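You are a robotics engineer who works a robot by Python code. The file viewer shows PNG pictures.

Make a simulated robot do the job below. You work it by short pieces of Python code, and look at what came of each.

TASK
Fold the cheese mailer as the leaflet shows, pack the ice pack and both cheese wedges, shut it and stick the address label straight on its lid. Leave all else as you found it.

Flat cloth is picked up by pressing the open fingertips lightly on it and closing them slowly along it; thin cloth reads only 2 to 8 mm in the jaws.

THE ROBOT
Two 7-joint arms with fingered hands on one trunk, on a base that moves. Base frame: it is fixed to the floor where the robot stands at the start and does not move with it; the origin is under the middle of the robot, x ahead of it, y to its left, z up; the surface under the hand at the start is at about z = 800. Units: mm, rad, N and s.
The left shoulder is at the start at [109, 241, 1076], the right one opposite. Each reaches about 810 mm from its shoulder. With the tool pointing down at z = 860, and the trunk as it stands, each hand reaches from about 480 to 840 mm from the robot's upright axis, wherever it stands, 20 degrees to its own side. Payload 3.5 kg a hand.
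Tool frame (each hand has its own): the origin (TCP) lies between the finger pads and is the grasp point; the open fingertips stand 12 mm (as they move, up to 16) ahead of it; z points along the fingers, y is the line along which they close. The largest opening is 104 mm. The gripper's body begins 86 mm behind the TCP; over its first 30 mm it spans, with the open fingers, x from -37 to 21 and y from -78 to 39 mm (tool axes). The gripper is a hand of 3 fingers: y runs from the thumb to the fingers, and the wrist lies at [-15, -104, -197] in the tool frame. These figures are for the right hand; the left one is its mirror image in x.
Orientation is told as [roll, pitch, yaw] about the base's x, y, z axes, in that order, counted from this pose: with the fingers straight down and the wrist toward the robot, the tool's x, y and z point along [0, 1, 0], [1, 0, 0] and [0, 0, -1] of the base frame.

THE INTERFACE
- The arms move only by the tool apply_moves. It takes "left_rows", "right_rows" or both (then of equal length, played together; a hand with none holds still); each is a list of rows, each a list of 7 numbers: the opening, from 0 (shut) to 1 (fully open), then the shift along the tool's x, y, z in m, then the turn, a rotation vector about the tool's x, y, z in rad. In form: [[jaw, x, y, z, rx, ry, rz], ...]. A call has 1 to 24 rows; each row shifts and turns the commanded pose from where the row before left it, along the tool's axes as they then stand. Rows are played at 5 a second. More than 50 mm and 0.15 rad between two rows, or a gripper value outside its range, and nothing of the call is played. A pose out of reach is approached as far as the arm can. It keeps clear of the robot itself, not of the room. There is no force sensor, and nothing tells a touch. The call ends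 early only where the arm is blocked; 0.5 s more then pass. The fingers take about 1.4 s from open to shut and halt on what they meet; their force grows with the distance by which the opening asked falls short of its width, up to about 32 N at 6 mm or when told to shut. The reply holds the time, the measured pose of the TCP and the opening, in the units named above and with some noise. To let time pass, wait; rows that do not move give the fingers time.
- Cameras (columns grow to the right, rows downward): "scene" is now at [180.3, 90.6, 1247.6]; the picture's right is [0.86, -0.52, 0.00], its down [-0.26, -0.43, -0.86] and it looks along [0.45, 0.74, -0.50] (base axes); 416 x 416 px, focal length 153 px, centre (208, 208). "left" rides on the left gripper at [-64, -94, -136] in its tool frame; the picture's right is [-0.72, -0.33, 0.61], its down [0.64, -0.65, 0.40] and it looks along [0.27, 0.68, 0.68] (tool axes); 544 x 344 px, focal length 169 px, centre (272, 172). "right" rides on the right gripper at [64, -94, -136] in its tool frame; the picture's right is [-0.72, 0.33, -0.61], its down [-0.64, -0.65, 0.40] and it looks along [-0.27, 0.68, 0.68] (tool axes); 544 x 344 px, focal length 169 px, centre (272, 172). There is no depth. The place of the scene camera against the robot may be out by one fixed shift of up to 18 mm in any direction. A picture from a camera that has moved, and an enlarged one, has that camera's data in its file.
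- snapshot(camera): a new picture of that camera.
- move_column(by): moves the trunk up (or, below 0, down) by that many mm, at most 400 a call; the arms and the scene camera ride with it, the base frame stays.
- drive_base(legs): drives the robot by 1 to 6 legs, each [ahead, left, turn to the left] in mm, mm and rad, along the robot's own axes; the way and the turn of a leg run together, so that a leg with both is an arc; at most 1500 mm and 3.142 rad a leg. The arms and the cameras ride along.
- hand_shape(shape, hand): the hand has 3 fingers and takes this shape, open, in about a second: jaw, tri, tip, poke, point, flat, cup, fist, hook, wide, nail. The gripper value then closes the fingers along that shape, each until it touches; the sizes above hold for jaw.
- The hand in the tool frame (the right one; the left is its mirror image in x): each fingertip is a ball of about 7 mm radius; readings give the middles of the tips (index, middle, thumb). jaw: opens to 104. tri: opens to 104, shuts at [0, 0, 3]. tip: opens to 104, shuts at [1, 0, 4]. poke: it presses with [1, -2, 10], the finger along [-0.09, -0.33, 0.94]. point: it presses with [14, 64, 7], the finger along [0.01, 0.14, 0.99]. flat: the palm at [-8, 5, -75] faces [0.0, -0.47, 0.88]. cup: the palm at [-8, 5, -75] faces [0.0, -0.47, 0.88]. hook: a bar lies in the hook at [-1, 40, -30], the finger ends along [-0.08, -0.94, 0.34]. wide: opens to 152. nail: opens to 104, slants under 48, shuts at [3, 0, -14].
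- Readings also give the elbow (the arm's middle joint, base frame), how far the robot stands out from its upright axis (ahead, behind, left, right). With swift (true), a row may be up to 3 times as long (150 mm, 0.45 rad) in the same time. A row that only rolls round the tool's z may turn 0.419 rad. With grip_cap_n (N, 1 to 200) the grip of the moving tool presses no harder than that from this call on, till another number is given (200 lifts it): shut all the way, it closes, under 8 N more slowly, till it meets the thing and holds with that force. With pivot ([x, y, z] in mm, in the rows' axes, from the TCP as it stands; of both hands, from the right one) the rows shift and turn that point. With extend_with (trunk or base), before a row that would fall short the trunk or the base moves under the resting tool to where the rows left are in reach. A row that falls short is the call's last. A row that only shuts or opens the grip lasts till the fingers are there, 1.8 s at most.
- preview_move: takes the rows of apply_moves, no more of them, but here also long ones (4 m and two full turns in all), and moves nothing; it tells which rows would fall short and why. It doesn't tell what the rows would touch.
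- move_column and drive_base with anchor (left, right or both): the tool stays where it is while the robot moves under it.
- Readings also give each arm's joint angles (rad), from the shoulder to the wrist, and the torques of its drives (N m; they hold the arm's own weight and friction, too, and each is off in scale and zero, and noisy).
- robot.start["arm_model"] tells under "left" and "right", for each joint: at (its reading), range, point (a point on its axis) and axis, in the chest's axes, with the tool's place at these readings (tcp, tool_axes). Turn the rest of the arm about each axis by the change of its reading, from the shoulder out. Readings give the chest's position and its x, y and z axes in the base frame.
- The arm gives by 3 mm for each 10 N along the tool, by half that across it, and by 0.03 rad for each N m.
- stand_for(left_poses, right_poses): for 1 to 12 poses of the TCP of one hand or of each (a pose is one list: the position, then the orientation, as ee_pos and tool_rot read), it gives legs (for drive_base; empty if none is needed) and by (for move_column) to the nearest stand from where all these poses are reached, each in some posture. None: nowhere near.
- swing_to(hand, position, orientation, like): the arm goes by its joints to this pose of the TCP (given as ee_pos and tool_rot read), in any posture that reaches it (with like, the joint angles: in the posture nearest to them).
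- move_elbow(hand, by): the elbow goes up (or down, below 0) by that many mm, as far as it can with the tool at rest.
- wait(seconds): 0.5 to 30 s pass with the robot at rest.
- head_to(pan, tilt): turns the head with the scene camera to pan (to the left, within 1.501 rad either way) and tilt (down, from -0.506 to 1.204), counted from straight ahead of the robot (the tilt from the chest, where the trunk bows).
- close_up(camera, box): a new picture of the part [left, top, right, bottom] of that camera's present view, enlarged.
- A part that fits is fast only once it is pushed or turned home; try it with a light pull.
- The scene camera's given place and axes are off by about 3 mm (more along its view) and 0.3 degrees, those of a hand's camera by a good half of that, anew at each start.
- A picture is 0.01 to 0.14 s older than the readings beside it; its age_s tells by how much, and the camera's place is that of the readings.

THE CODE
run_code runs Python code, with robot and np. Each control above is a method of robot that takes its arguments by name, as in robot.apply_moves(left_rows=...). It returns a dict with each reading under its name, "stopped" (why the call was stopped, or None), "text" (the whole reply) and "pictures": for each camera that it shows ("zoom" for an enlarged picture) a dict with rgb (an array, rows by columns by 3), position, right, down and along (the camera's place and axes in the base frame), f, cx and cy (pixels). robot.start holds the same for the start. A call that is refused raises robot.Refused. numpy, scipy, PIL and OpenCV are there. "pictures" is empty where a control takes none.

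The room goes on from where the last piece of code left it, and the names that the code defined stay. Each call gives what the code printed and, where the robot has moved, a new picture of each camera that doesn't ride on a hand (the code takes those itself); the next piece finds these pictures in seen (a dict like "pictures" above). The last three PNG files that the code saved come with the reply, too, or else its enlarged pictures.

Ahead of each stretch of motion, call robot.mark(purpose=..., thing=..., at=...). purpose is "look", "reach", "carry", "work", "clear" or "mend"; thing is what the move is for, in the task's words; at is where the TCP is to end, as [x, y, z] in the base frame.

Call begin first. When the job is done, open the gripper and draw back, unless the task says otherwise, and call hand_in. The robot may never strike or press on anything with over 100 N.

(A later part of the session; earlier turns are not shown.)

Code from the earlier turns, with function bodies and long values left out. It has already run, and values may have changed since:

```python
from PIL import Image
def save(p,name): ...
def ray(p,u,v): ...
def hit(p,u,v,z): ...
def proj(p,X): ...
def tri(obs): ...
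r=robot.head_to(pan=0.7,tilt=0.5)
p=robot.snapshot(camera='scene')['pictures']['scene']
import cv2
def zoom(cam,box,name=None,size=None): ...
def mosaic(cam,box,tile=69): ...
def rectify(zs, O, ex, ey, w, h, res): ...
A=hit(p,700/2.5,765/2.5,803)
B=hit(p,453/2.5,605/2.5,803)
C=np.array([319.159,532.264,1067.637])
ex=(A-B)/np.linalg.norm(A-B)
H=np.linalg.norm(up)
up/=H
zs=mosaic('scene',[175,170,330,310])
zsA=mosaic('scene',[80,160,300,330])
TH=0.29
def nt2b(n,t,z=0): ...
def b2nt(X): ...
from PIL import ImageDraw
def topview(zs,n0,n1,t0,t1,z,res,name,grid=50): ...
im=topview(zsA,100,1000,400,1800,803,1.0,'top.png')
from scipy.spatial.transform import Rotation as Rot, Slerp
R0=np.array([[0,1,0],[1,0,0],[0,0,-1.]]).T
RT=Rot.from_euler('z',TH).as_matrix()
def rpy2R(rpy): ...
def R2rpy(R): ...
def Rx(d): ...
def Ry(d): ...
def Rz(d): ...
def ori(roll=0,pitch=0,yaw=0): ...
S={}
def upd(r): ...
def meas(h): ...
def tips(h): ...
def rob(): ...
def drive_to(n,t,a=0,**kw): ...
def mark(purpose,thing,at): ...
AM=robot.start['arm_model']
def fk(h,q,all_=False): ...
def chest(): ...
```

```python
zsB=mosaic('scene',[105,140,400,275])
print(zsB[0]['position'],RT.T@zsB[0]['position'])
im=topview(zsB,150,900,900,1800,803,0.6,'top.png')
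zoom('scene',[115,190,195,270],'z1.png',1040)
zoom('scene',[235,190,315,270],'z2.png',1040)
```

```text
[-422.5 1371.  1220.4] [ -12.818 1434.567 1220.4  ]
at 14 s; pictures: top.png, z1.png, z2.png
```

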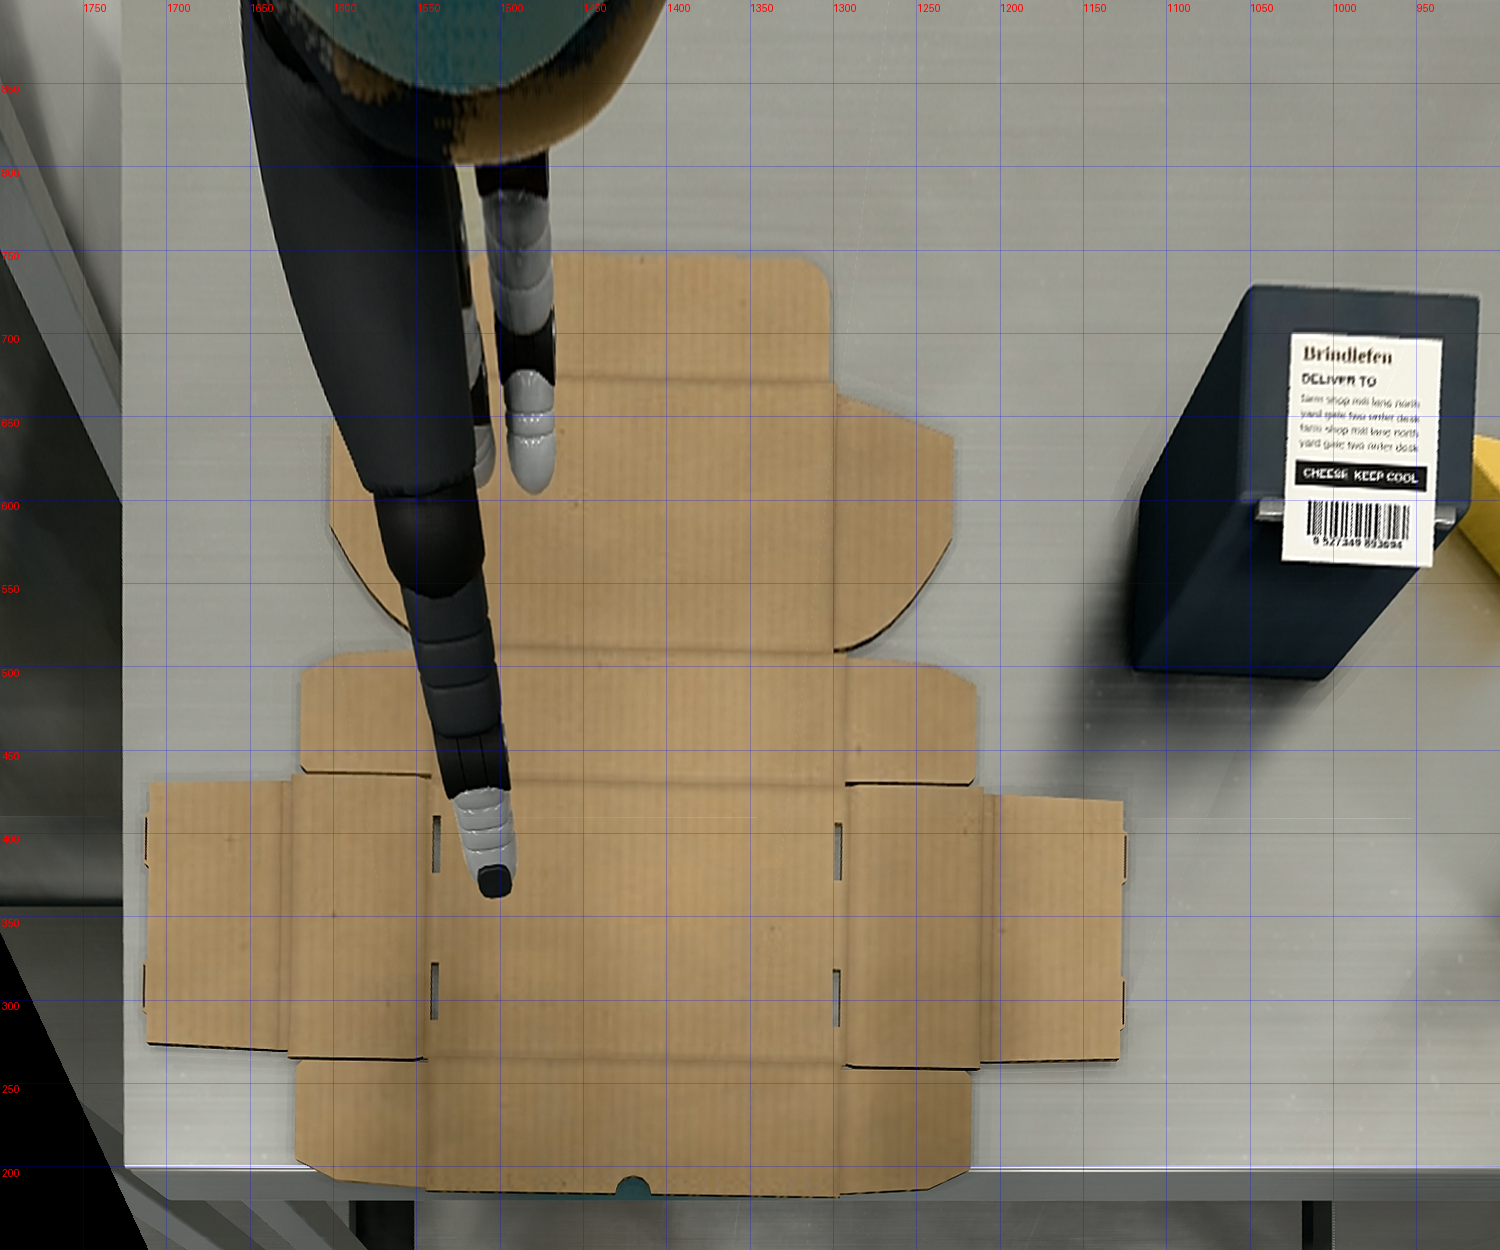

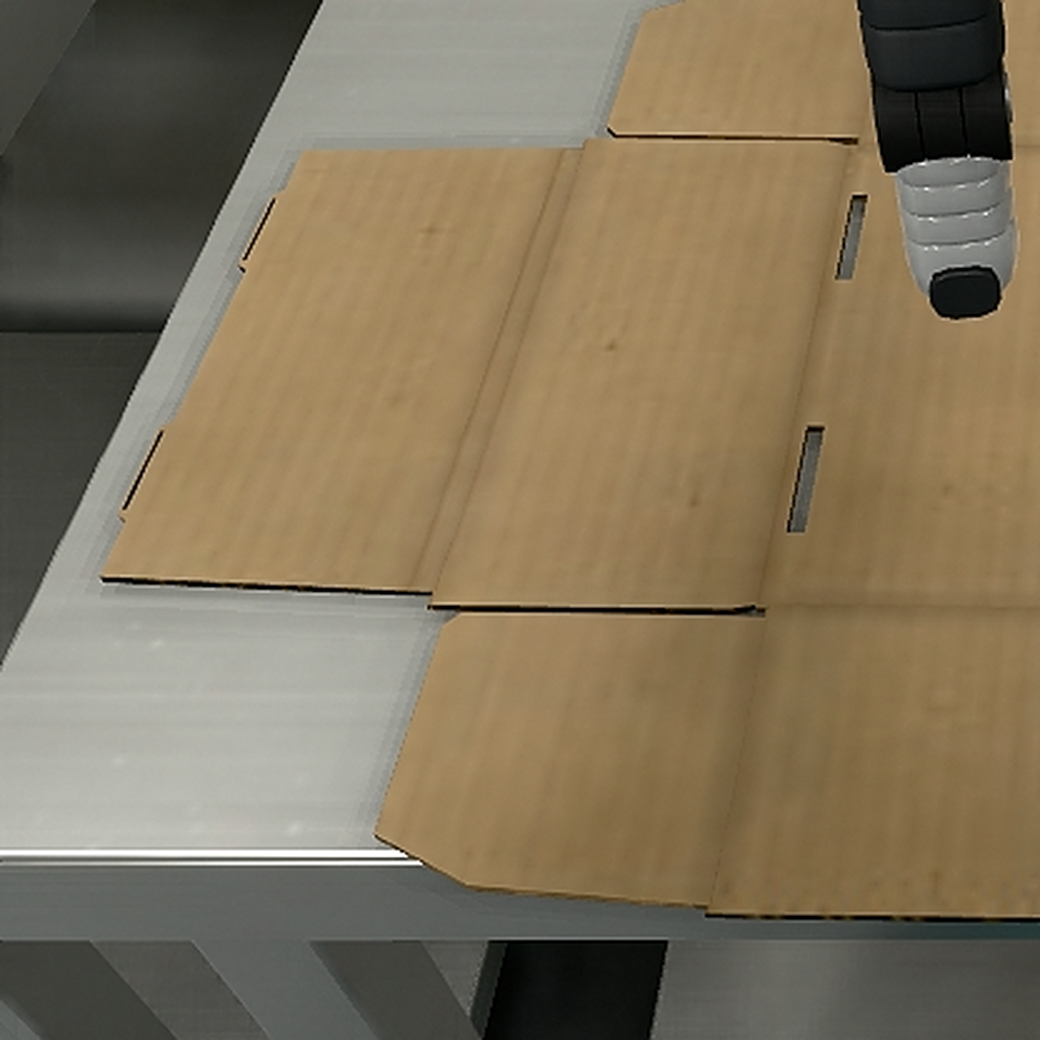

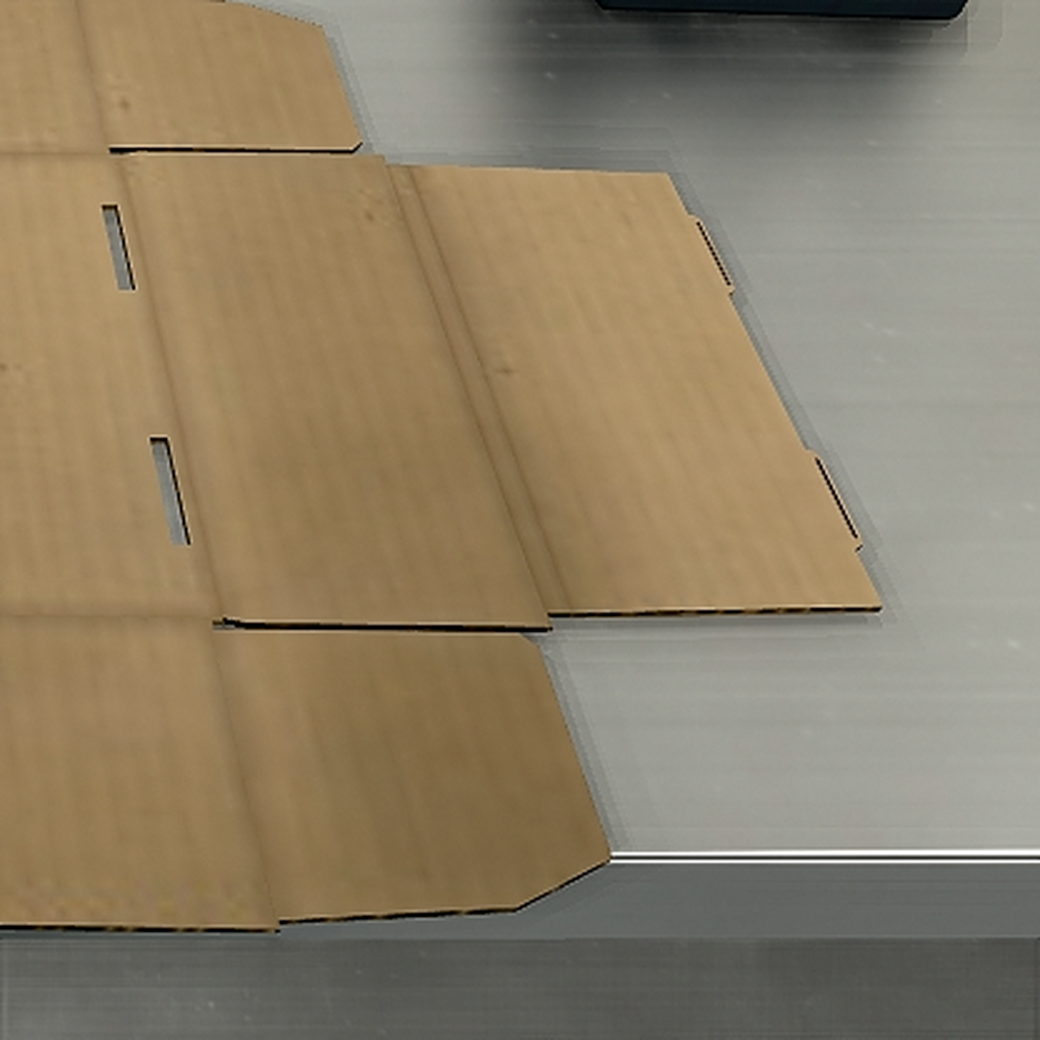

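```python
pr=robot.snapshot(camera='right')['pictures']['right']
Image.fromarray(pr['rgb']).resize((1088,688),Image.LANCZOS).save('r.png')
print(RT.T@pr['position'])
zsR=mosaic('right',[60,60,420,344],tile=100)
print(zsR[0]['rgb'].shape,zsR[0]['f'])
im=topview(zsR,150,900,900,1800,803,0.6,'top.png')
```

```text
[ 146.451 1532.201 1163.2  ]
(344, 544, 3) 579.9
at 14 s; pictures: r.png, top.png
```

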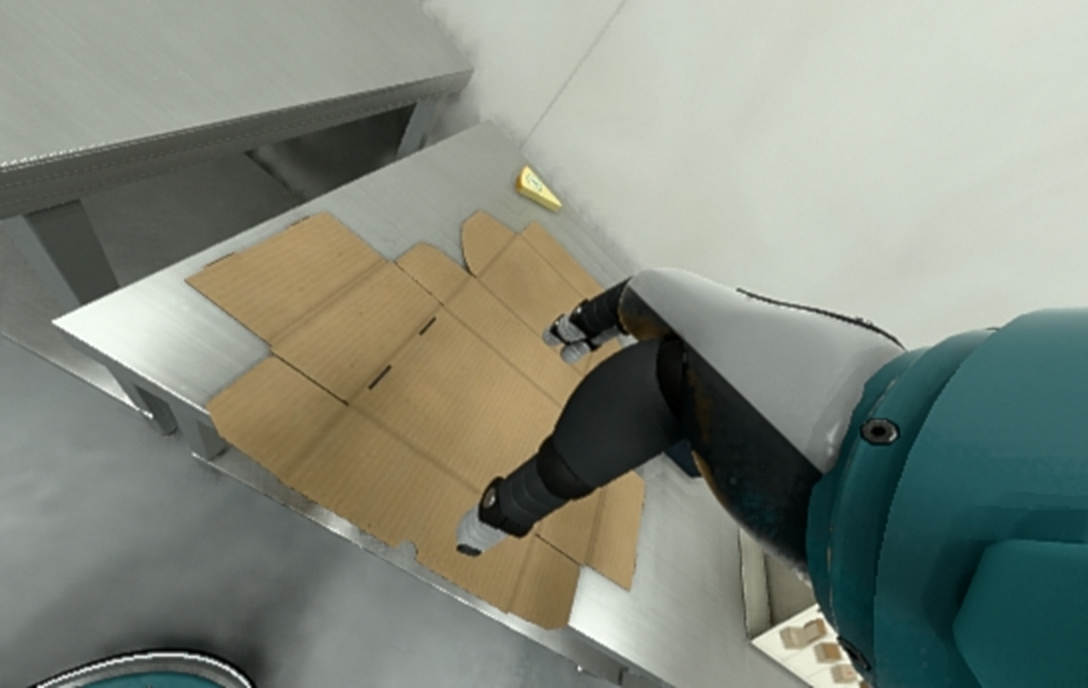

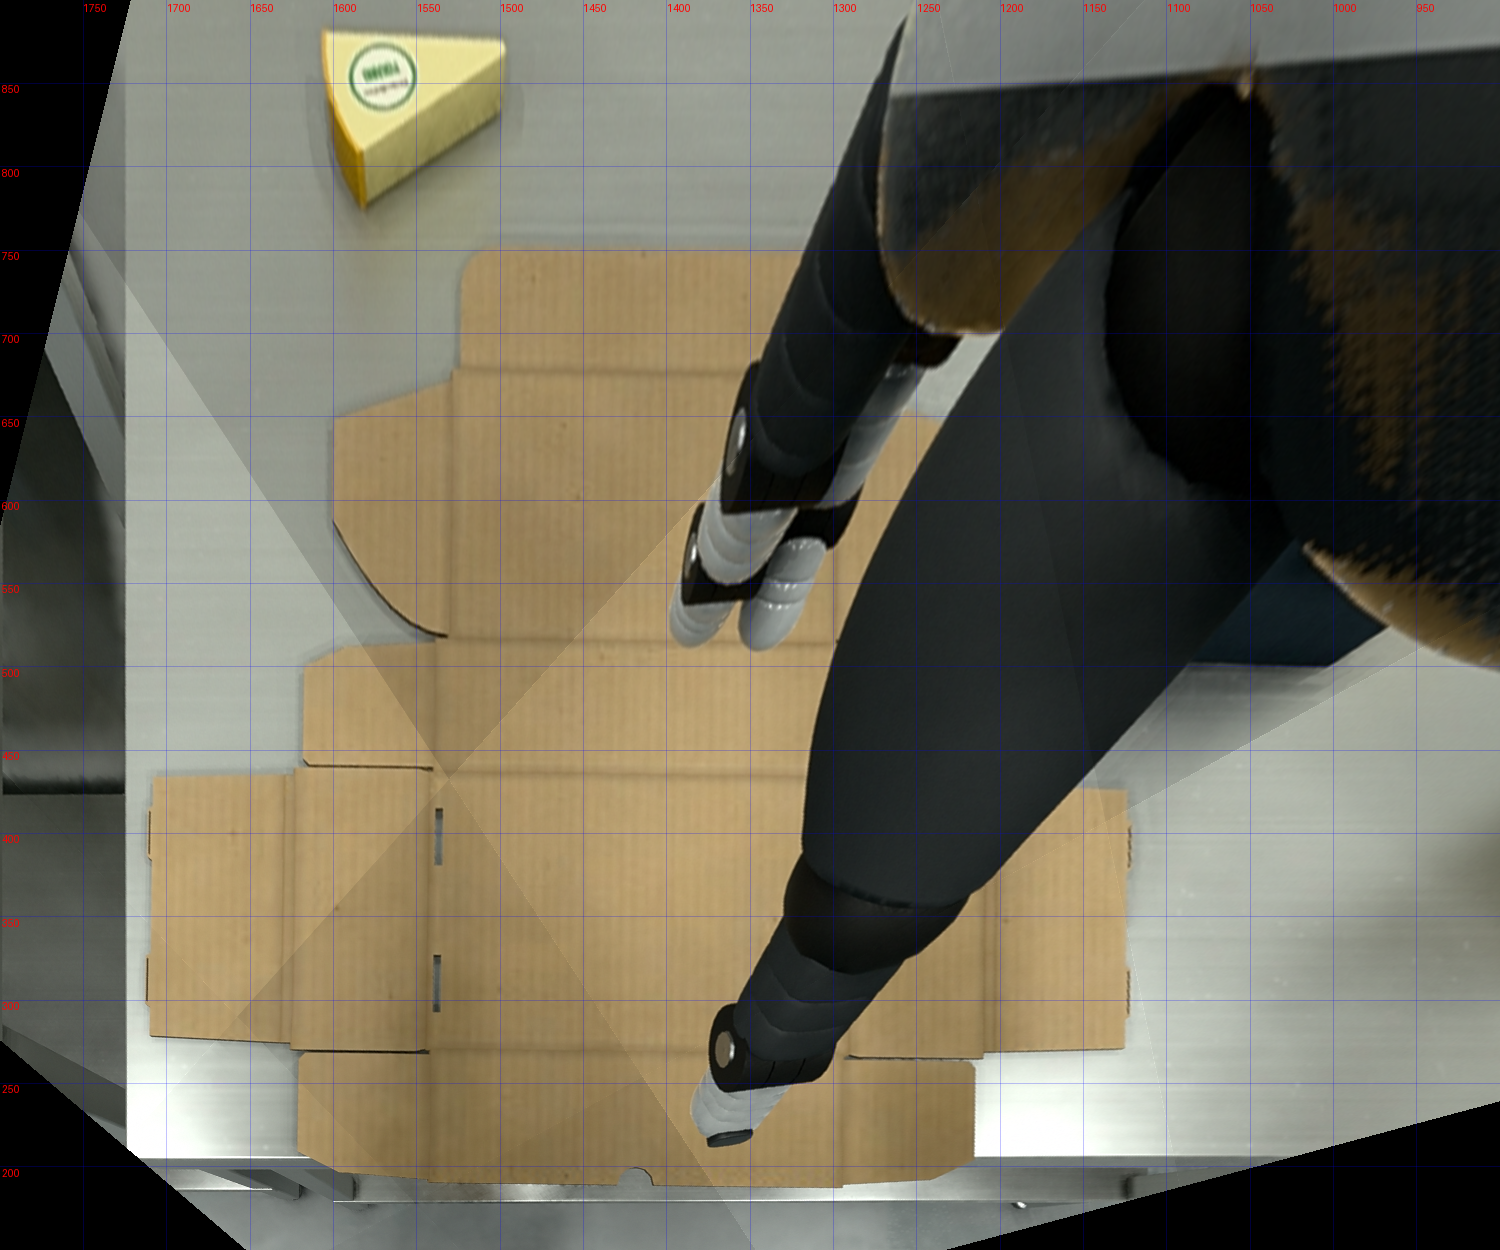

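```python
from scipy.optimize import least_squares
CMD={};JAW={'left':1.0,'right':1.0}
def sync(h=None):
    for k in ([h] if h else ['left','right']): CMD[k]=meas(k)
sync()
def interp(A,B,s):
    P=A[0]+(B[0]-A[0])*s
    rv=Rot.from_matrix(A[1].T@B[1]).as_rotvec()
    return P,A[1]@Rot.from_rotvec(rv*s).as_matrix()
def nsteps(A,B,step,rs=0.13):
    return max(1,int(np.ceil(max(np.linalg.norm(B[0]-A[0])/step, Rot.from_matrix(A[1].T@B[1]).magnitude()/rs)-1e-6)))
def W(P,R=None,jaw=None,step=40,n=None): return dict(P=None if P is None else np.array(P,float),R=R,jaw=jaw,step=step,n=n)
def expand(h,wps):
    cur=CMD[h];j=JAW[h];out=[]
    for w in wps:
        T=(cur[0] if w['P'] is None else w['P'],cur[1] if w['R'] is None else w['R'])
        jj=j if w['jaw'] is None else w['jaw']
        n=max(w['n'] or 1,nsteps(cur,T,w['step']))
        for i in range(1,n+1):
            P,R=interp(cur,T,i/n);out.append((P,R,j+(jj-j)*i/n))
        cur=T;j=jj
    return out
def torows(h,seq,start=None):
    cur=start or CMD[h];rows=[]
    for P,R,j in seq:
        rows.append([float(np.clip(j,0,1))]+[float(x) for x in cur[1].T@(P-cur[0])/1000]+[float(x) for x in Rot.from_matrix(cur[1].T@R).as_rotvec()])
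        cur=(P,R)
    return rows
def stretch(h,seq,N):
    if len(seq)==N: return seq
    full=[(CMD[h][0],CMD[h][1],JAW[h])]+seq;out=[]
    for i in range(1,N+1):
        s=i/N*len(seq);k=min(int(s),len(seq)-1);f=s-k
        P,R=interp(full[k],full[k+1],f);out.append((P,R,full[k][2]+(full[k+1][2]-full[k][2])*f))
    return out
def fmt(h):
    P,R=meas(h);e=Rot.from_matrix(R@R0.T).as_euler('xyz',degrees=True)
    return f"{h}: P={P.round(1)} rpy={e.round(1)} err={(P-CMD[h][0]).round(1)} gap={S[h+'_finger_gap']} q={np.array(S[h+'_joint angles']).round(2)} elbow={(RT.T@np.array(S[h+'_elbow'])).round(0)}"
def go(left=None,right=None,pad='stretch',quiet=False,**kw):
    seqs={h:expand(h,w) for h,w in(('left',left),('right',right)) if w}
    N=max(len(s) for s in seqs.values())
    for h in seqs:
        seqs[h]=stretch(h,seqs[h],N) if pad=='stretch' else seqs[h]+[seqs[h][-1]]*(N-len(seqs[h]))
    nch=int(np.ceil(N/24));b=[round(i*N/nch) for i in range(nch+1)]
    for a,e in zip(b[:-1],b[1:]):
        args={h+'_rows':torows(h,s[a:e]) for h,s in seqs.items()}
        r=upd(robot.apply_moves(**args,**kw))
        for h,s in seqs.items(): CMD[h]=s[e-1][:2];JAW[h]=s[e-1][2]
        if r['stopped']:
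            print('STOPPED',r['stopped']);print(r['text'][:600])
            for h in seqs: print(fmt(h)); sync(h)
            raise RuntimeError('stopped')
    if not quiet:
        for h in seqs: print(fmt(h))
    return r
def preview(h,wps):
    cur=CMD[h];seq=[];j=JAW[h]
    for w in wps:
        cur=(cur[0] if w['P'] is None else w['P'],cur[1] if w['R'] is None else w['R']);seq.append((cur[0],cur[1],j))
    r=robot.preview_move(**{h+'_rows':torows(h,seq)});print(h,r['text'][:700]);return r
def ik(h,P,R,q0=None,ch=None):
    c,Rc=ch or chest();Pc=Rc.T@(np.array(P)-c);Rt=Rc.T@R
    lo,hi=np.array(AM[h]['range']).T;q0=np.array(S[h+'_joint angles'] if q0 is None else q0)
    mid=(lo+hi)/2;half=(hi-lo)/2
    def f(q):
        p,r=fk(h,q);return np.r_[(p-Pc),200*Rot.from_matrix(r@Rt.T).as_rotvec(),0.6*(q-q0),3*((q-mid)/half)**5]
    s=least_squares(f,np.clip(q0,lo+.01,hi-.01),bounds=(lo,hi));p,r,pts,ax=fk(h,s.x,True)
    return s.x,np.linalg.norm(s.fun[:6]),c+Rc@pts[3]
pB=robot.snapshot(camera='scene')['pictures']['scene']
print('side table corner',[ (RT.T@x if i==0 else x) for i,x in enumerate(tri([(p,216/2.5,466/2.5),(pB,79,238.5)]))])
for h,P,R in [('left',[345,1470,810],ori(yaw=-90)),('left',[345,1470,810],ori(yaw=-60)),('right',[88,1340,771],ori()),('right',[95,1290,771],ori(yaw=25)),('right',[200,1340,850],ori())]:
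    print(h,P,ik(h,P,R))
preview('left',[W([200,1700,1000],ori(yaw=-40)),W([345,1470,900],ori(yaw=-80)),W([345,1470,810])])
preview('right',[W([120,1330,900],ori()),W([70,1340,771]),W([88,1340,771])])
```

```text
side table corner [array([ 230.279, 1801.442,  847.695]), [0.07039794198110082, 0.07039794198096287]]
left [345, 1470, 810] (array([-1.152,  2.566,  1.108,  1.61 ,  2.24 , -0.574, -0.926]), np.float64(45.07084008546881), array([ 144.319, 1816.03 , 1108.643]))
left [345, 1470, 810] (array([-1.152,  2.566,  1.112,  1.732,  1.542, -0.473,  0.152]), np.float64(26.720980666760067), array([ 144.33 , 1815.982, 1108.759]))
right [88, 1340, 771] (array([ 1.958,  0.071, -2.221,  2.513, -2.319,  1.655, -0.564]), np.float64(26.619171695967292), array([ 179.39 , 1193.468, 1100.457]))
right [95, 1290, 771] (array([ 1.1  ,  0.945, -1.372,  2.513, -2.541,  1.36 , -2.078]), np.float64(52.22199283605974), array([ 30.085, 964.535, 949.159]))
right [200, 1340, 850] (array([ 2.051,  0.534, -1.914,  2.43 , -2.226,  1.506, -1.162]), np.float64(0.11828718644461156), array([ 145.472, 1061.993, 1129.318]))
left left hand would fall short: row 2, 3 (row 2: joint 1, 2 at its end (1 is at the shoulder); short by 30.0 mm and 0.07 rad; another posture of the arm reaches the last pose; with extend_with the robot looks for a place from which the rows are in reach)
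left fingertips at the last pose, as now bent (base frame): [[-71.0, 1450.0, 806.0], [-55.0, 1457.0, 805.0], [-118.0, 1558.0, 807.0]]
right right hand would fall short: row 1, 2, 3 (row 1: joint 4 at its end (1 is at the shoulder); short by 54.0 mm and 0.0 rad; the last pose is in reach with the trunk moved by 100.0 mm; with extend_with the robot looks for a place from which the rows are in reach)
right fingertips at the last pose, as now bent (base frame): [[-244.0, 1332.0, 769.0], [-238.0, 1316.0, 768.0], [-355.0, 1293.0, 770.0]]
at 14 s; pictures: scene
```

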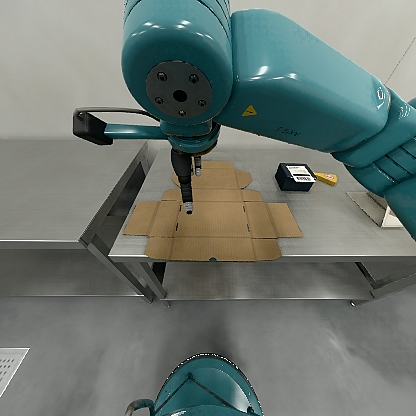

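```python
rng=np.random.default_rng(0)
def iks(h,P,R,ch=None,n=40):
    c,Rc=ch or chest();Pc=Rc.T@(np.array(P)-c);Rt=Rc.T@R
    lo,hi=np.array(AM[h]['range']).T;mid=(lo+hi)/2;half=(hi-lo)/2
    def f(q):
        p,r=fk(h,q);return np.r_[(p-Pc),200*Rot.from_matrix(r@Rt.T).as_rotvec(),2*((q-mid)/half)**3]
    out=[]
    for i in range(n):
        s=least_squares(f,mid+half*rng.uniform(-.8,.8,7),bounds=(lo,hi),max_nfev=60)
        if np.linalg.norm(s.fun[:6])<1 and not any(np.abs(s.x-o[0]).max()<0.3 for o in out):
            out.append((s.x,np.min(half-np.abs(s.x-mid)),c+Rc@fk(h,s.x,True)[2][3]))
    return sorted(out,key=lambda o:-o[1])
for h in('left','right'):
    pts=fk(h,S[h+'_joint angles'],True)[2];print(np.linalg.norm(pts[3]-pts[1]),np.linalg.norm(pts[5]-pts[3]))
print(chest())
for h,P,R in [('left',[345,1470,810],ori(yaw=-80)),('left',[345,1500,810],ori(yaw=-30)),('left',[345,1470,810],ori(yaw=0))]:
    print(h,P)
    for o in iks(h,P,R,n=12): print('  ',o[0].round(2),round(o[1],2),o[2].round(0))
def pose_b(P,R): return [float(x) for x in RT@np.array(P,float)]+[float(x) for x in R2rpy(RT@R)]
print(robot.stand_for(left_poses=[pose_b([345,1470,810],ori(yaw=-70))],right_poses=[pose_b([70,1340,771],ori()),pose_b([200,1340,850],ori())])['text'])
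```

```text
303.01308471897056 279.8852607656007
302.9540054753915 279.91861282578117
(array([-141.395, 1433.489, 1081.8  ]), array([[ 0.969,  0.003,  0.249],
       [-0.003,  1.   , -0.001],
       [-0.249,  0.   ,  0.968]]))
left [345, 1470, 810]
   [ 1.42  0.42 -1.16  1.41  1.49 -1.17 -0.55] 0.82 [ 146. 1773.  975.]
   [ 1.92  0.43 -1.96  1.41 -1.    0.69  2.44] 0.56 [ 164. 1774. 1094.]
   [ 1.69  0.47 -1.59  1.41 -1.34  0.9   2.56] 0.44 [ 158. 1784. 1039.]
left [345, 1500, 810]
   [ 1.33  0.53 -1.16  1.81  0.81 -1.26  0.64] 0.71 [ 125. 1804.  957.]
   [ 1.78  0.58 -1.74  1.81 -2.17  0.94 -2.21] 0.7 [ 146. 1815. 1060.]
left [345, 1470, 810]
   [ 1.68  0.37 -1.63  1.76  0.77 -1.41  1.49] 0.6 [ 168. 1754. 1033.]
legs: [[0.0, 0.0, -0.262]]
by: 100.0
at 14 s; pictures: scene
```

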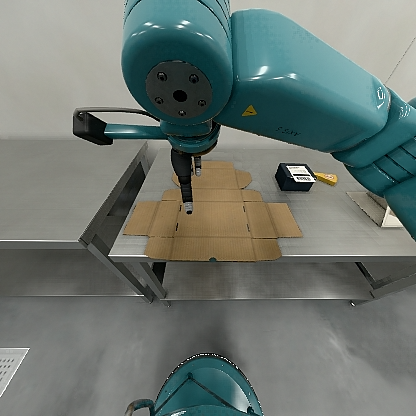

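```python
mark('reach','cheese mailer',[239,1470,1146])
r=upd(robot.move_column(by=120)); sync(); print(r['stopped']); print(chest(),S['trunk travel left (down, up)'],S['stands out']);print(fmt('left'));print(fmt('right'))
for h,P,R in [('left',[345,1470,810],ori(yaw=-80)),('left',[345,1470,900],ori(yaw=-80)),('right',[70,1340,771],ori()),('right',[60,1300,800],ori(yaw=20)),('right',[200,1340,850],ori()),('right',[350,1370,810],ori(yaw=80))]:
    print(h,P)
    for o in iks(h,P,R,n=12): print('  ',o[0].round(2),round(o[1],2),o[2].round(0))
```

```text
None
(array([-183.991, 1434.825, 1201.3  ]), array([[ 0.991,  0.003,  0.131],
       [-0.003,  1.   , -0.   ],
       [-0.131, -0.   ,  0.991]])) [-295.0, 459.0] [548.0, 240.0, 551.0, 310.0]
left: P=[ -39.2 1922.5 1086.6] rpy=[0.1 0.1 0. ] err=[0. 0. 0.] gap=103.5 q=[-0.74  0.74  1.78  2.35  1.72 -1.78 -0.03] elbow=[-324. 1899. 1072.]
right: P=[ 239.9 1469.9 1146.4] rpy=[-0.2  0.2  0.1] err=[0. 0. 0.] gap=103.8 q=[ 2.04  0.14 -1.45  1.71 -1.86  1.69 -1.61] elbow=[ 120. 1180. 1304.]
left [345, 1470, 810]
   [ 1.35  0.24 -1.59  0.88 -1.22  0.84  2.13] 0.64 [ 117. 1719. 1094.]
   [ 1.16  0.2  -1.12  0.88  1.48 -1.05 -0.98] 0.6 [ 100. 1709. 1053.]
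left [345, 1470, 900]
   [ 1.3   0.3  -1.17  1.1   1.54 -1.14 -0.77] 0.7 [ 114. 1738. 1094.]
   [ 1.48  0.34 -1.52  1.1  -1.3   0.95  2.35] 0.66 [ 124. 1747. 1135.]
right [70, 1340, 771]
   [ 0.17  0.51 -1.09  2.28 -0.32 -1.57  1.13] 0.23 [-140. 1070.  924.]
   [-0.17  0.26 -0.73  2.28 -0.45 -1.4   0.73] 0.23 [-232. 1136.  909.]
right [60, 1300, 800]
   [-0.08  0.64 -0.71  2.47 -0.04 -1.32  0.61] 0.05 [-197. 1029.  947.]
right [200, 1340, 850]
   [ 1.17  0.6  -1.57  2.14  0.4  -1.55  1.56] 0.37 [  64. 1047. 1065.]
   [ 0.69  0.48 -1.04  2.14  0.16 -1.67  1.12] 0.33 [  -5. 1075.  970.]
   [ 0.36  0.21 -0.66  2.14 -0.1  -1.69  0.67] 0.32 [ -76. 1149.  913.]
   [ 1.53  0.54 -1.96  2.14 -2.62  1.4  -1.29] 0.24 [ 101. 1061. 1141.]
right [350, 1370, 810]
   [ 1.28  0.28 -1.42  0.87 -1.33  0.94  2.09] 0.68 [ 109. 1137. 1081.]
   [ 1.15  0.24 -1.08  0.87  1.5  -1.08 -1.04] 0.64 [  97. 1147. 1054.]
at 16 s; pictures: scene
```

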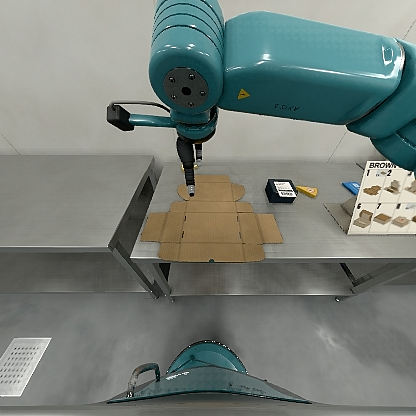

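```python
def swing(h,P,R,like):
    pb=pose_b(P,R)
    r=upd(robot.swing_to(hand=h,position=pb[:3],orientation=pb[3:],like=[float(x) for x in like]));sync(h);CMD[h]=(np.array(P,float),R)
    print('swing',r['stopped'],fmt(h));return r
def shape(h,s):
    r=upd(robot.hand_shape(shape=s,hand=h));JAW[h]=1.0;print(h,s,S[h+'_fingertips'],S[h+'_finger_gap'],r['stopped']);return r
mark('reach','front wall of the mailer',[80,1310,920])
drive_to(-176,1415);sync()
P,R=[80,1310,920],ori(pitch=-5,yaw=10)
q,e,el=ik('right',P,R,q0=[0.7,0.6,-1.04,2.14,0.16,-1.67,1.12]);print(q,e,el)
q2,e,el=ik('right',[75,1310,750],ori(pitch=-10,yaw=10),q0=q);print(q2,e,el)
P2,R2=[300,1560,940],ori(yaw=-60)
q3,e,el=ik('left',P2,R2,q0=[1.3,0.5,-1.17,1.5,1.2,-1.14,-0.2]);print(q3,e,el)
print(ik('left',[355,1440,810],ori(yaw=-75),q0=q3))
```

```text
drive None [-171.215 1409.098   -0.004]
[ 1.803 -0.098 -2.146  2.513  0.925 -1.833  2.559] 64.13484542553671 [ 194.587 1224.38  1213.841]
[ 0.404  0.719 -1.684  2.282 -0.623 -1.484  1.526] 0.02716305405947387 [-40.523 994.22  961.631]
[ 1.187  0.903 -1.136  1.97   1.336 -1.06  -0.076] 0.0027002691491154356 [  83.766 1872.748 1107.955]
(array([ 1.099,  0.373, -1.238,  1.299,  1.35 , -0.933, -0.581]), np.float64(0.00467551752696114), array([ 142.006, 1736.83 , 1042.291]))
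at 17 s; pictures: scene
```

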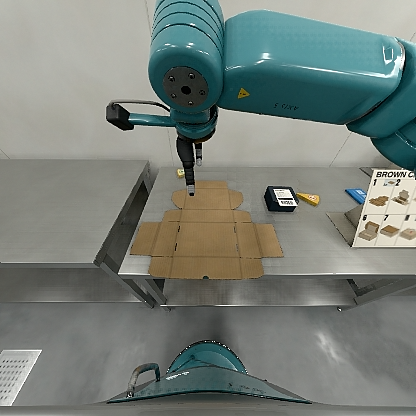

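```python
def simswing(h,q1):
    q0=np.array(S[h+'_joint angles']);c,Rc=chest()
    for s in np.linspace(0,1,9):
        p,r,pts,ax=fk(h,q0+(q1-q0)*s,True);P=c+Rc@p;R=Rc@r
        print(round(s,2),P.round(0),'tip',(P+R@[0,60,10]).round(0),'elbow',(c+Rc@pts[3]).round(0))
P,R=[80,1335,825],ori(pitch=-10,yaw=10)
q,e,el=ik('right',P,R,q0=[0.7,0.6,-1.4,2.14,-0.3,-1.6,1.3]);print(q,e,el)
simswing('right',q)
simswing('left',q3)
```

```text
[-0.147  0.491 -1.081  2.494 -0.68  -1.42   0.882] 0.1378216677788746 [-166.748 1051.514  928.342]
0.0 [ 302. 1448. 1148.] tip [ 362. 1448. 1137.] elbow [ 181. 1157. 1302.]
0.12 [ 223. 1534. 1080.] tip [ 272. 1544. 1047.] elbow [ 197. 1143. 1223.]
0.25 [ 146. 1590. 1090.] tip [ 172. 1612. 1040.] elbow [ 191. 1130. 1142.]
0.38 [ 122. 1603. 1138.] tip [ 118. 1640. 1090.] elbow [ 164. 1117. 1067.]
0.5 [ 156. 1578. 1164.] tip [ 130. 1628. 1141.] elbow [ 117. 1103. 1003.]
0.62 [ 210. 1527. 1129.] tip [ 188. 1582. 1141.] elbow [  55. 1090.  954.]
0.75 [ 232. 1462. 1035.] tip [ 239. 1512. 1070.] elbow [ -17. 1077.  925.]
0.88 [ 190. 1397.  918.] tip [ 231. 1430.  947.] elbow [ -93. 1064.  916.]
1.0 [  80. 1335.  825.] tip [ 140. 1346.  825.] elbow [-167. 1052.  928.]
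0.0 [  22. 1899. 1088.] tip [  82. 1899. 1078.] elbow [-262. 1877. 1074.]
0.12 [  86. 1866. 1056.] tip [ 146. 1856. 1051.] elbow [-217. 1882. 1037.]
0.25 [ 150. 1816. 1037.] tip [ 208. 1798. 1038.] elbow [-165. 1883. 1013.]
0.38 [ 204. 1756. 1029.] tip [ 258. 1728. 1033.] elbow [-110. 1882. 1002.]
0.5 [ 244. 1690. 1024.] tip [ 293. 1655. 1031.] elbow [ -58. 1880. 1004.]
0.62 [ 269. 1630. 1016.] tip [ 312. 1587. 1022.] elbow [ -10. 1877. 1018.]
0.75 [ 283. 1582. 1000.] tip [ 320. 1535. 1002.] elbow [  31. 1874. 1042.]
0.88 [ 291. 1557.  973.] tip [ 324. 1506.  970.] elbow [  62. 1872. 1072.]
1.0 [ 300. 1560.  940.] tip [ 330. 1508.  930.] elbow [  84. 1873. 1108.]
at 17 s; pictures: none, as the robot has not moved
```

```python
P,R=[115,1360,845],ori(pitch=-5,yaw=10)
q,e,el=ik('right',P,R,q0=[0.6,0.6,-1.4,2.3,-0.3,-1.6,1.3]);print(q,e,el)
mark('reach','front wall of the mailer',P)
swing('right',P,R,q)
shape('right','flat')
P2,R2=[340,1480,900],ori(yaw=-70)
q3,e,el=ik('left',P2,R2,q0=q3)
mark('reach','floor of the mailer',P2)
swing('left',P2,R2,q3)
print(tips('right'),tips('left'))
def view(name='s.png',box=None,size=1040):
    if box is None:
        p=robot.snapshot(camera='scene')['pictures']['scene'];Image.fromarray(p['rgb']).resize((size,size),Image.LANCZOS).save(name);return p
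    return zoom('scene',box,name,size)
def handview(h,name=None):
    p=robot.snapshot(camera=h)['pictures'][h];Image.fromarray(p['rgb']).resize((1088,688),Image.LANCZOS).save(name or h+'.png');return p
z=view(box=[120,150,330,360]);pl=handview('left');pr=handview('right')
```

```text
[-0.159  0.172 -0.874  2.463 -0.543 -1.518  0.521] 0.10850969791167654 [-171.676 1141.367  905.666]
Traceback (most recent call last):
  File "code17", line 5, in <module>
    swing('right',P,R,q)
    ~~~~~^^^^^^^^^^^^^^^
  File "code15", line 4, in swing
    r=upd(robot.swing_to(hand=h,position=pb[:3],orientation=pb[3:],like=[float(x) for x in like]));sync(h);CMD[h]=(np.array(P,float),R)
          ~~~~~~~~~~~~~~^^^^^^^^^^^^^^^^^^^^^^^^^^^^^^^^^^^^^^^^^^^^^^^^^^^^^^^^^^^^^^^^^^^^^^^^^
Refused: it found no way there; nothing moved
at 17 s; pictures: scene
```

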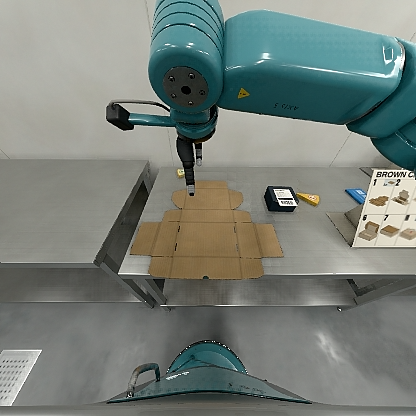

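```python
def devi(h,q1):
    q0=np.array(S[h+'_joint angles']);c,Rc=chest()
    Ps=np.array([c+Rc@fk(h,q0+(q1-q0)*s)[0] for s in np.linspace(0,1,21)])
    a,b=Ps[0],Ps[-1];u=(b-a)/np.linalg.norm(b-a);s=np.clip((Ps-a)@u,0,np.linalg.norm(b-a))
    return np.linalg.norm(Ps-a-s[:,None]*u,axis=1).max(),Ps[:,2].min(),np.linalg.norm(np.diff(Ps,axis=0),axis=1).sum()
res=[]
for P in([250,1400,930],[250,1450,950],[300,1400,930],[220,1430,900],[300,1330,950]):
  for pitch in(0,-25):
    for yaw in(10,40):
      for j3 in(-0.8,-1.3,-1.9):
        R=ori(pitch=pitch,yaw=yaw);q,e,el=ik('right',P,R,q0=[1.0-(j3+1.3),0.5,j3,2.0,0.4,-1.3,0.8-(j3+1.3)])
        if e<1: res.append((devi('right',q),P,pitch,yaw,q.round(2)))
res.sort(key=lambda x:x[0][0])
for x in res[:14]: print(np.round(x[0]),x[1:])
```

```text
[138. 950. 543.] ([300, 1330, 950], -25, 40, array([ 1.32,  0.95, -1.59,  2.25,  0.27, -0.71,  1.12]))
[165. 950. 687.] ([300, 1330, 950], -25, 40, array([ 0.93,  0.9 , -1.14,  2.25,  0.43, -0.8 ,  0.77]))
[169. 930. 573.] ([300, 1400, 930], -25, 40, array([ 1.27,  0.69, -1.59,  2.16,  0.16, -0.86,  1.2 ]))
[184. 950. 781.] ([300, 1330, 950], 0, 40, array([ 1.53,  0.74, -1.56,  2.07,  0.99, -1.04,  0.75]))
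[184. 930. 576.] ([250, 1400, 930], -25, 40, array([ 1.2 ,  0.72, -1.61,  2.33,  0.06, -1.01,  1.23]))
[191. 930. 711.] ([300, 1400, 930], -25, 40, array([ 0.91,  0.64, -1.19,  2.16,  0.26, -0.93,  0.81]))
[192. 950. 703.] ([300, 1330, 950], -25, 10, array([ 1.27,  0.68, -1.6 ,  2.33,  0.04, -1.5 ,  1.51]))
[197. 900. 588.] ([220, 1430, 900], -25, 40, array([ 1.07,  0.6 , -1.64,  2.3 , -0.09, -1.1 ,  1.25]))
[198. 950. 766.] ([300, 1330, 950], 0, 10, array([ 1.64,  0.61, -1.69,  2.13,  0.8 , -1.36,  1.46]))
[202. 930. 698.] ([250, 1400, 930], -25, 40, array([ 0.83,  0.67, -1.22,  2.33,  0.14, -1.04,  0.87]))
[205. 950. 805.] ([300, 1330, 950], 0, 10, array([ 1.52,  0.61, -1.55,  2.13,  0.76, -1.43,  1.38]))
[205. 950. 875.] ([300, 1330, 950], 0, 40, array([ 1.27,  0.71, -1.25,  2.07,  0.94, -1.21,  0.62]))
[205. 930. 770.] ([300, 1400, 930], 0, 40, array([ 1.5 ,  0.51, -1.58,  1.96,  0.88, -1.08,  0.88]))
[212. 950. 841.] ([300, 1330, 950], 0, 10, array([ 1.41,  0.61, -1.44,  2.13,  0.72, -1.5 ,  1.31]))
at 17 s; pictures: none, as the robot has not moved
```

```python
P,R=[290,1390,935],ori(pitch=-25,yaw=40)
q,e,el=ik('right',P,R,q0=[1.27,0.69,-1.59,2.16,0.16,-0.86,1.2]);print(q,e,devi('right',q))
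mark('reach','front wall of the mailer',[80,1320,770])
swing('right',P,R,q)
shape('right','flat')
def view(name='s.png',box=None,size=1040):
    if box is None:
        p=robot.snapshot(camera='scene')['pictures']['scene'];Image.fromarray(p['rgb']).resize((size,size),Image.LANCZOS).save(name);return p
    return zoom('scene',box,name,size)
def handview(h,name=None):
    p=robot.snapshot(camera=h)['pictures'][h];Image.fromarray(p['rgb']).resize((1088,688),Image.LANCZOS).save(name or h+'.png');return p
z=view(box=[120,150,330,360]);pr=handview('right')
print(tips('right'))
preview('right',[W([150,1340,865],ori(pitch=-15,yaw=20)),W([70,1315,790],ori(pitch=-10,yaw=15)),W([80,1315,750])])
```

```text
[ 1.161  0.735 -1.473  2.217  0.193 -0.889  1.086] 0.014100243649223111 (np.float64(173.04002553880943), np.float64(935.0025368100278), np.float64(606.5801404108464))
swing None right: P=[ 288.8 1390.1  934.2] rpy=[  0.2 -24.9  40. ] err=[-1.2  0.1 -0.8] gap=103.9 q=[ 1.14  0.74 -1.45  2.22  0.21 -0.88  1.06] elbow=[ 102.  992. 1074.]
right flat [[11.8, 93.7, -20.4], [-11.1, 104.3, -15.5], [50.1, 50.8, -44.2]] 0.0 None
[[ 339.793 1448.205  992.542]
 [ 363.48  1438.219  992.491]
 [ 277.702 1445.952  996.2  ]]
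right right hand would fall short: row 1, 2, 3 (row 1: the arm would meet the robot's body; short by 27.0 mm and 0.07 rad; another posture of the arm reaches the last pose; with extend_with the robot looks for a place from which the rows are in reach)
right fingertips at the last pose, as now bent (base frame): [[-231.0, 1339.0, 786.0], [-209.0, 1326.0, 784.0], [-289.0, 1348.0, 803.0]]
at 22 s; pictures: scene, s.png, right.png
```

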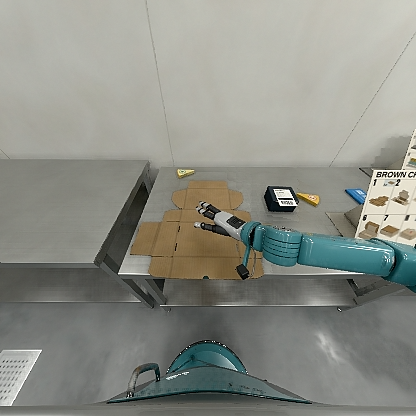

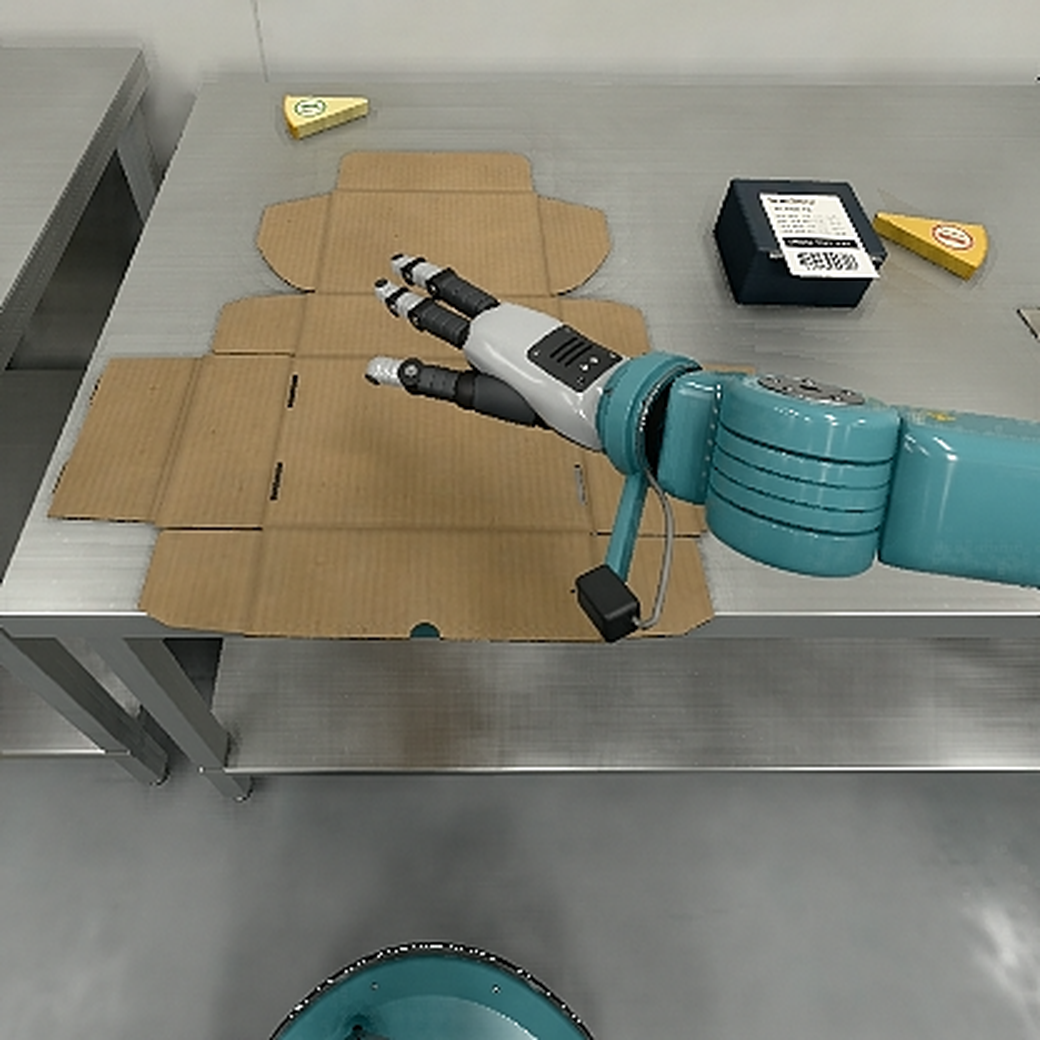

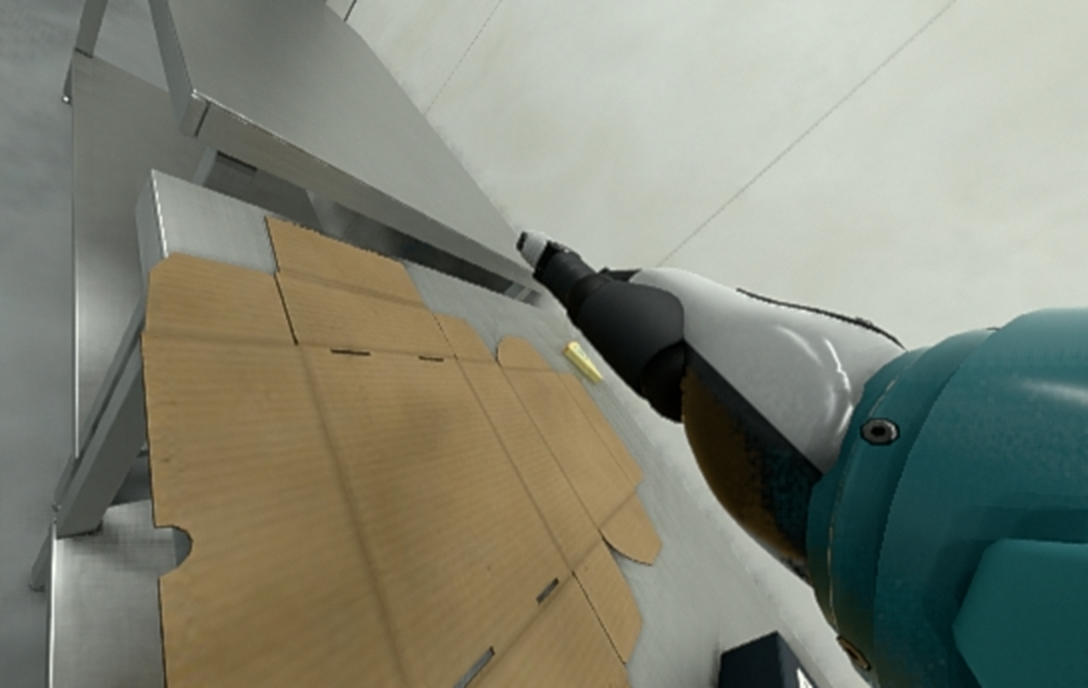

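```python
MID={'right':np.array([-11.1,104.3,-15.5]),'left':np.array([11.1,104.3,-15.5])}
def TP(tip,R,off): return np.array(tip,float)-R@np.array(off,float)
for yaw,pitch,t in[(55,-18,1370),(45,-15,1350),(65,-20,1390)]:
    R=ori(pitch=pitch,yaw=yaw)
    print(yaw,pitch)
    preview('right',[W(TP(x,R,MID['right']),R) for x in([200,t,900],[165,t,850],[165,t,780],[195,t,780],[204,t,828],[228,t,852],[290,t,862])])
def mk(z,pts,name,size=1040,col=(255,0,0)):
    im=Image.fromarray(z['rgb']);k=size/im.size[0];im=im.resize((size,int(im.size[1]*k)),Image.LANCZOS);d=ImageDraw.Draw(im)
    for X in pts:
        u,v=proj(z,RT@np.array(X,float))*k; rr=z['f']*k*7/((RT@np.array(X,float)-z['position'])@z['along'])
        d.ellipse([u-rr,v-rr,u+rr,v+rr],outline=col)
    im.save(name)
z=zoom('scene',[180,185,249,254]);mk(z,tips('right'),'z1.png');print(RT.T@z['position'])
z=zoom('right',[230,90,330,153]);mk(z,tips('right'),'z2.png')
```

```text
55 -18
right every row is in reach
right fingertips at the last pose, as now bent (base frame): [[-139.0, 1391.0, 863.0], [-114.0, 1395.0, 862.0], [-191.0, 1358.0, 874.0]]
45 -15
right right hand would fall short: row 1 (row 1: joint 4 at its end (1 is at the shoulder); short by 50.0 mm and 0.035 rad; another posture of the arm reaches the last pose; with extend_with the robot looks for a place from which the rows are in reach)
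right fingertips at the last pose, as now bent (base frame): [[-134.0, 1377.0, 863.0], [-108.0, 1376.0, 862.0], [-190.0, 1354.0, 877.0]]
65 -20
right every row is in reach
right fingertips at the last pose, as now bent (base frame): [[-144.0, 1406.0, 862.0], [-120.0, 1414.0, 862.0], [-189.0, 1364.0, 872.0]]
[  -6.733 1413.341 1345.2  ]
at 22 s; pictures: scene, z1.png, z2.png
```

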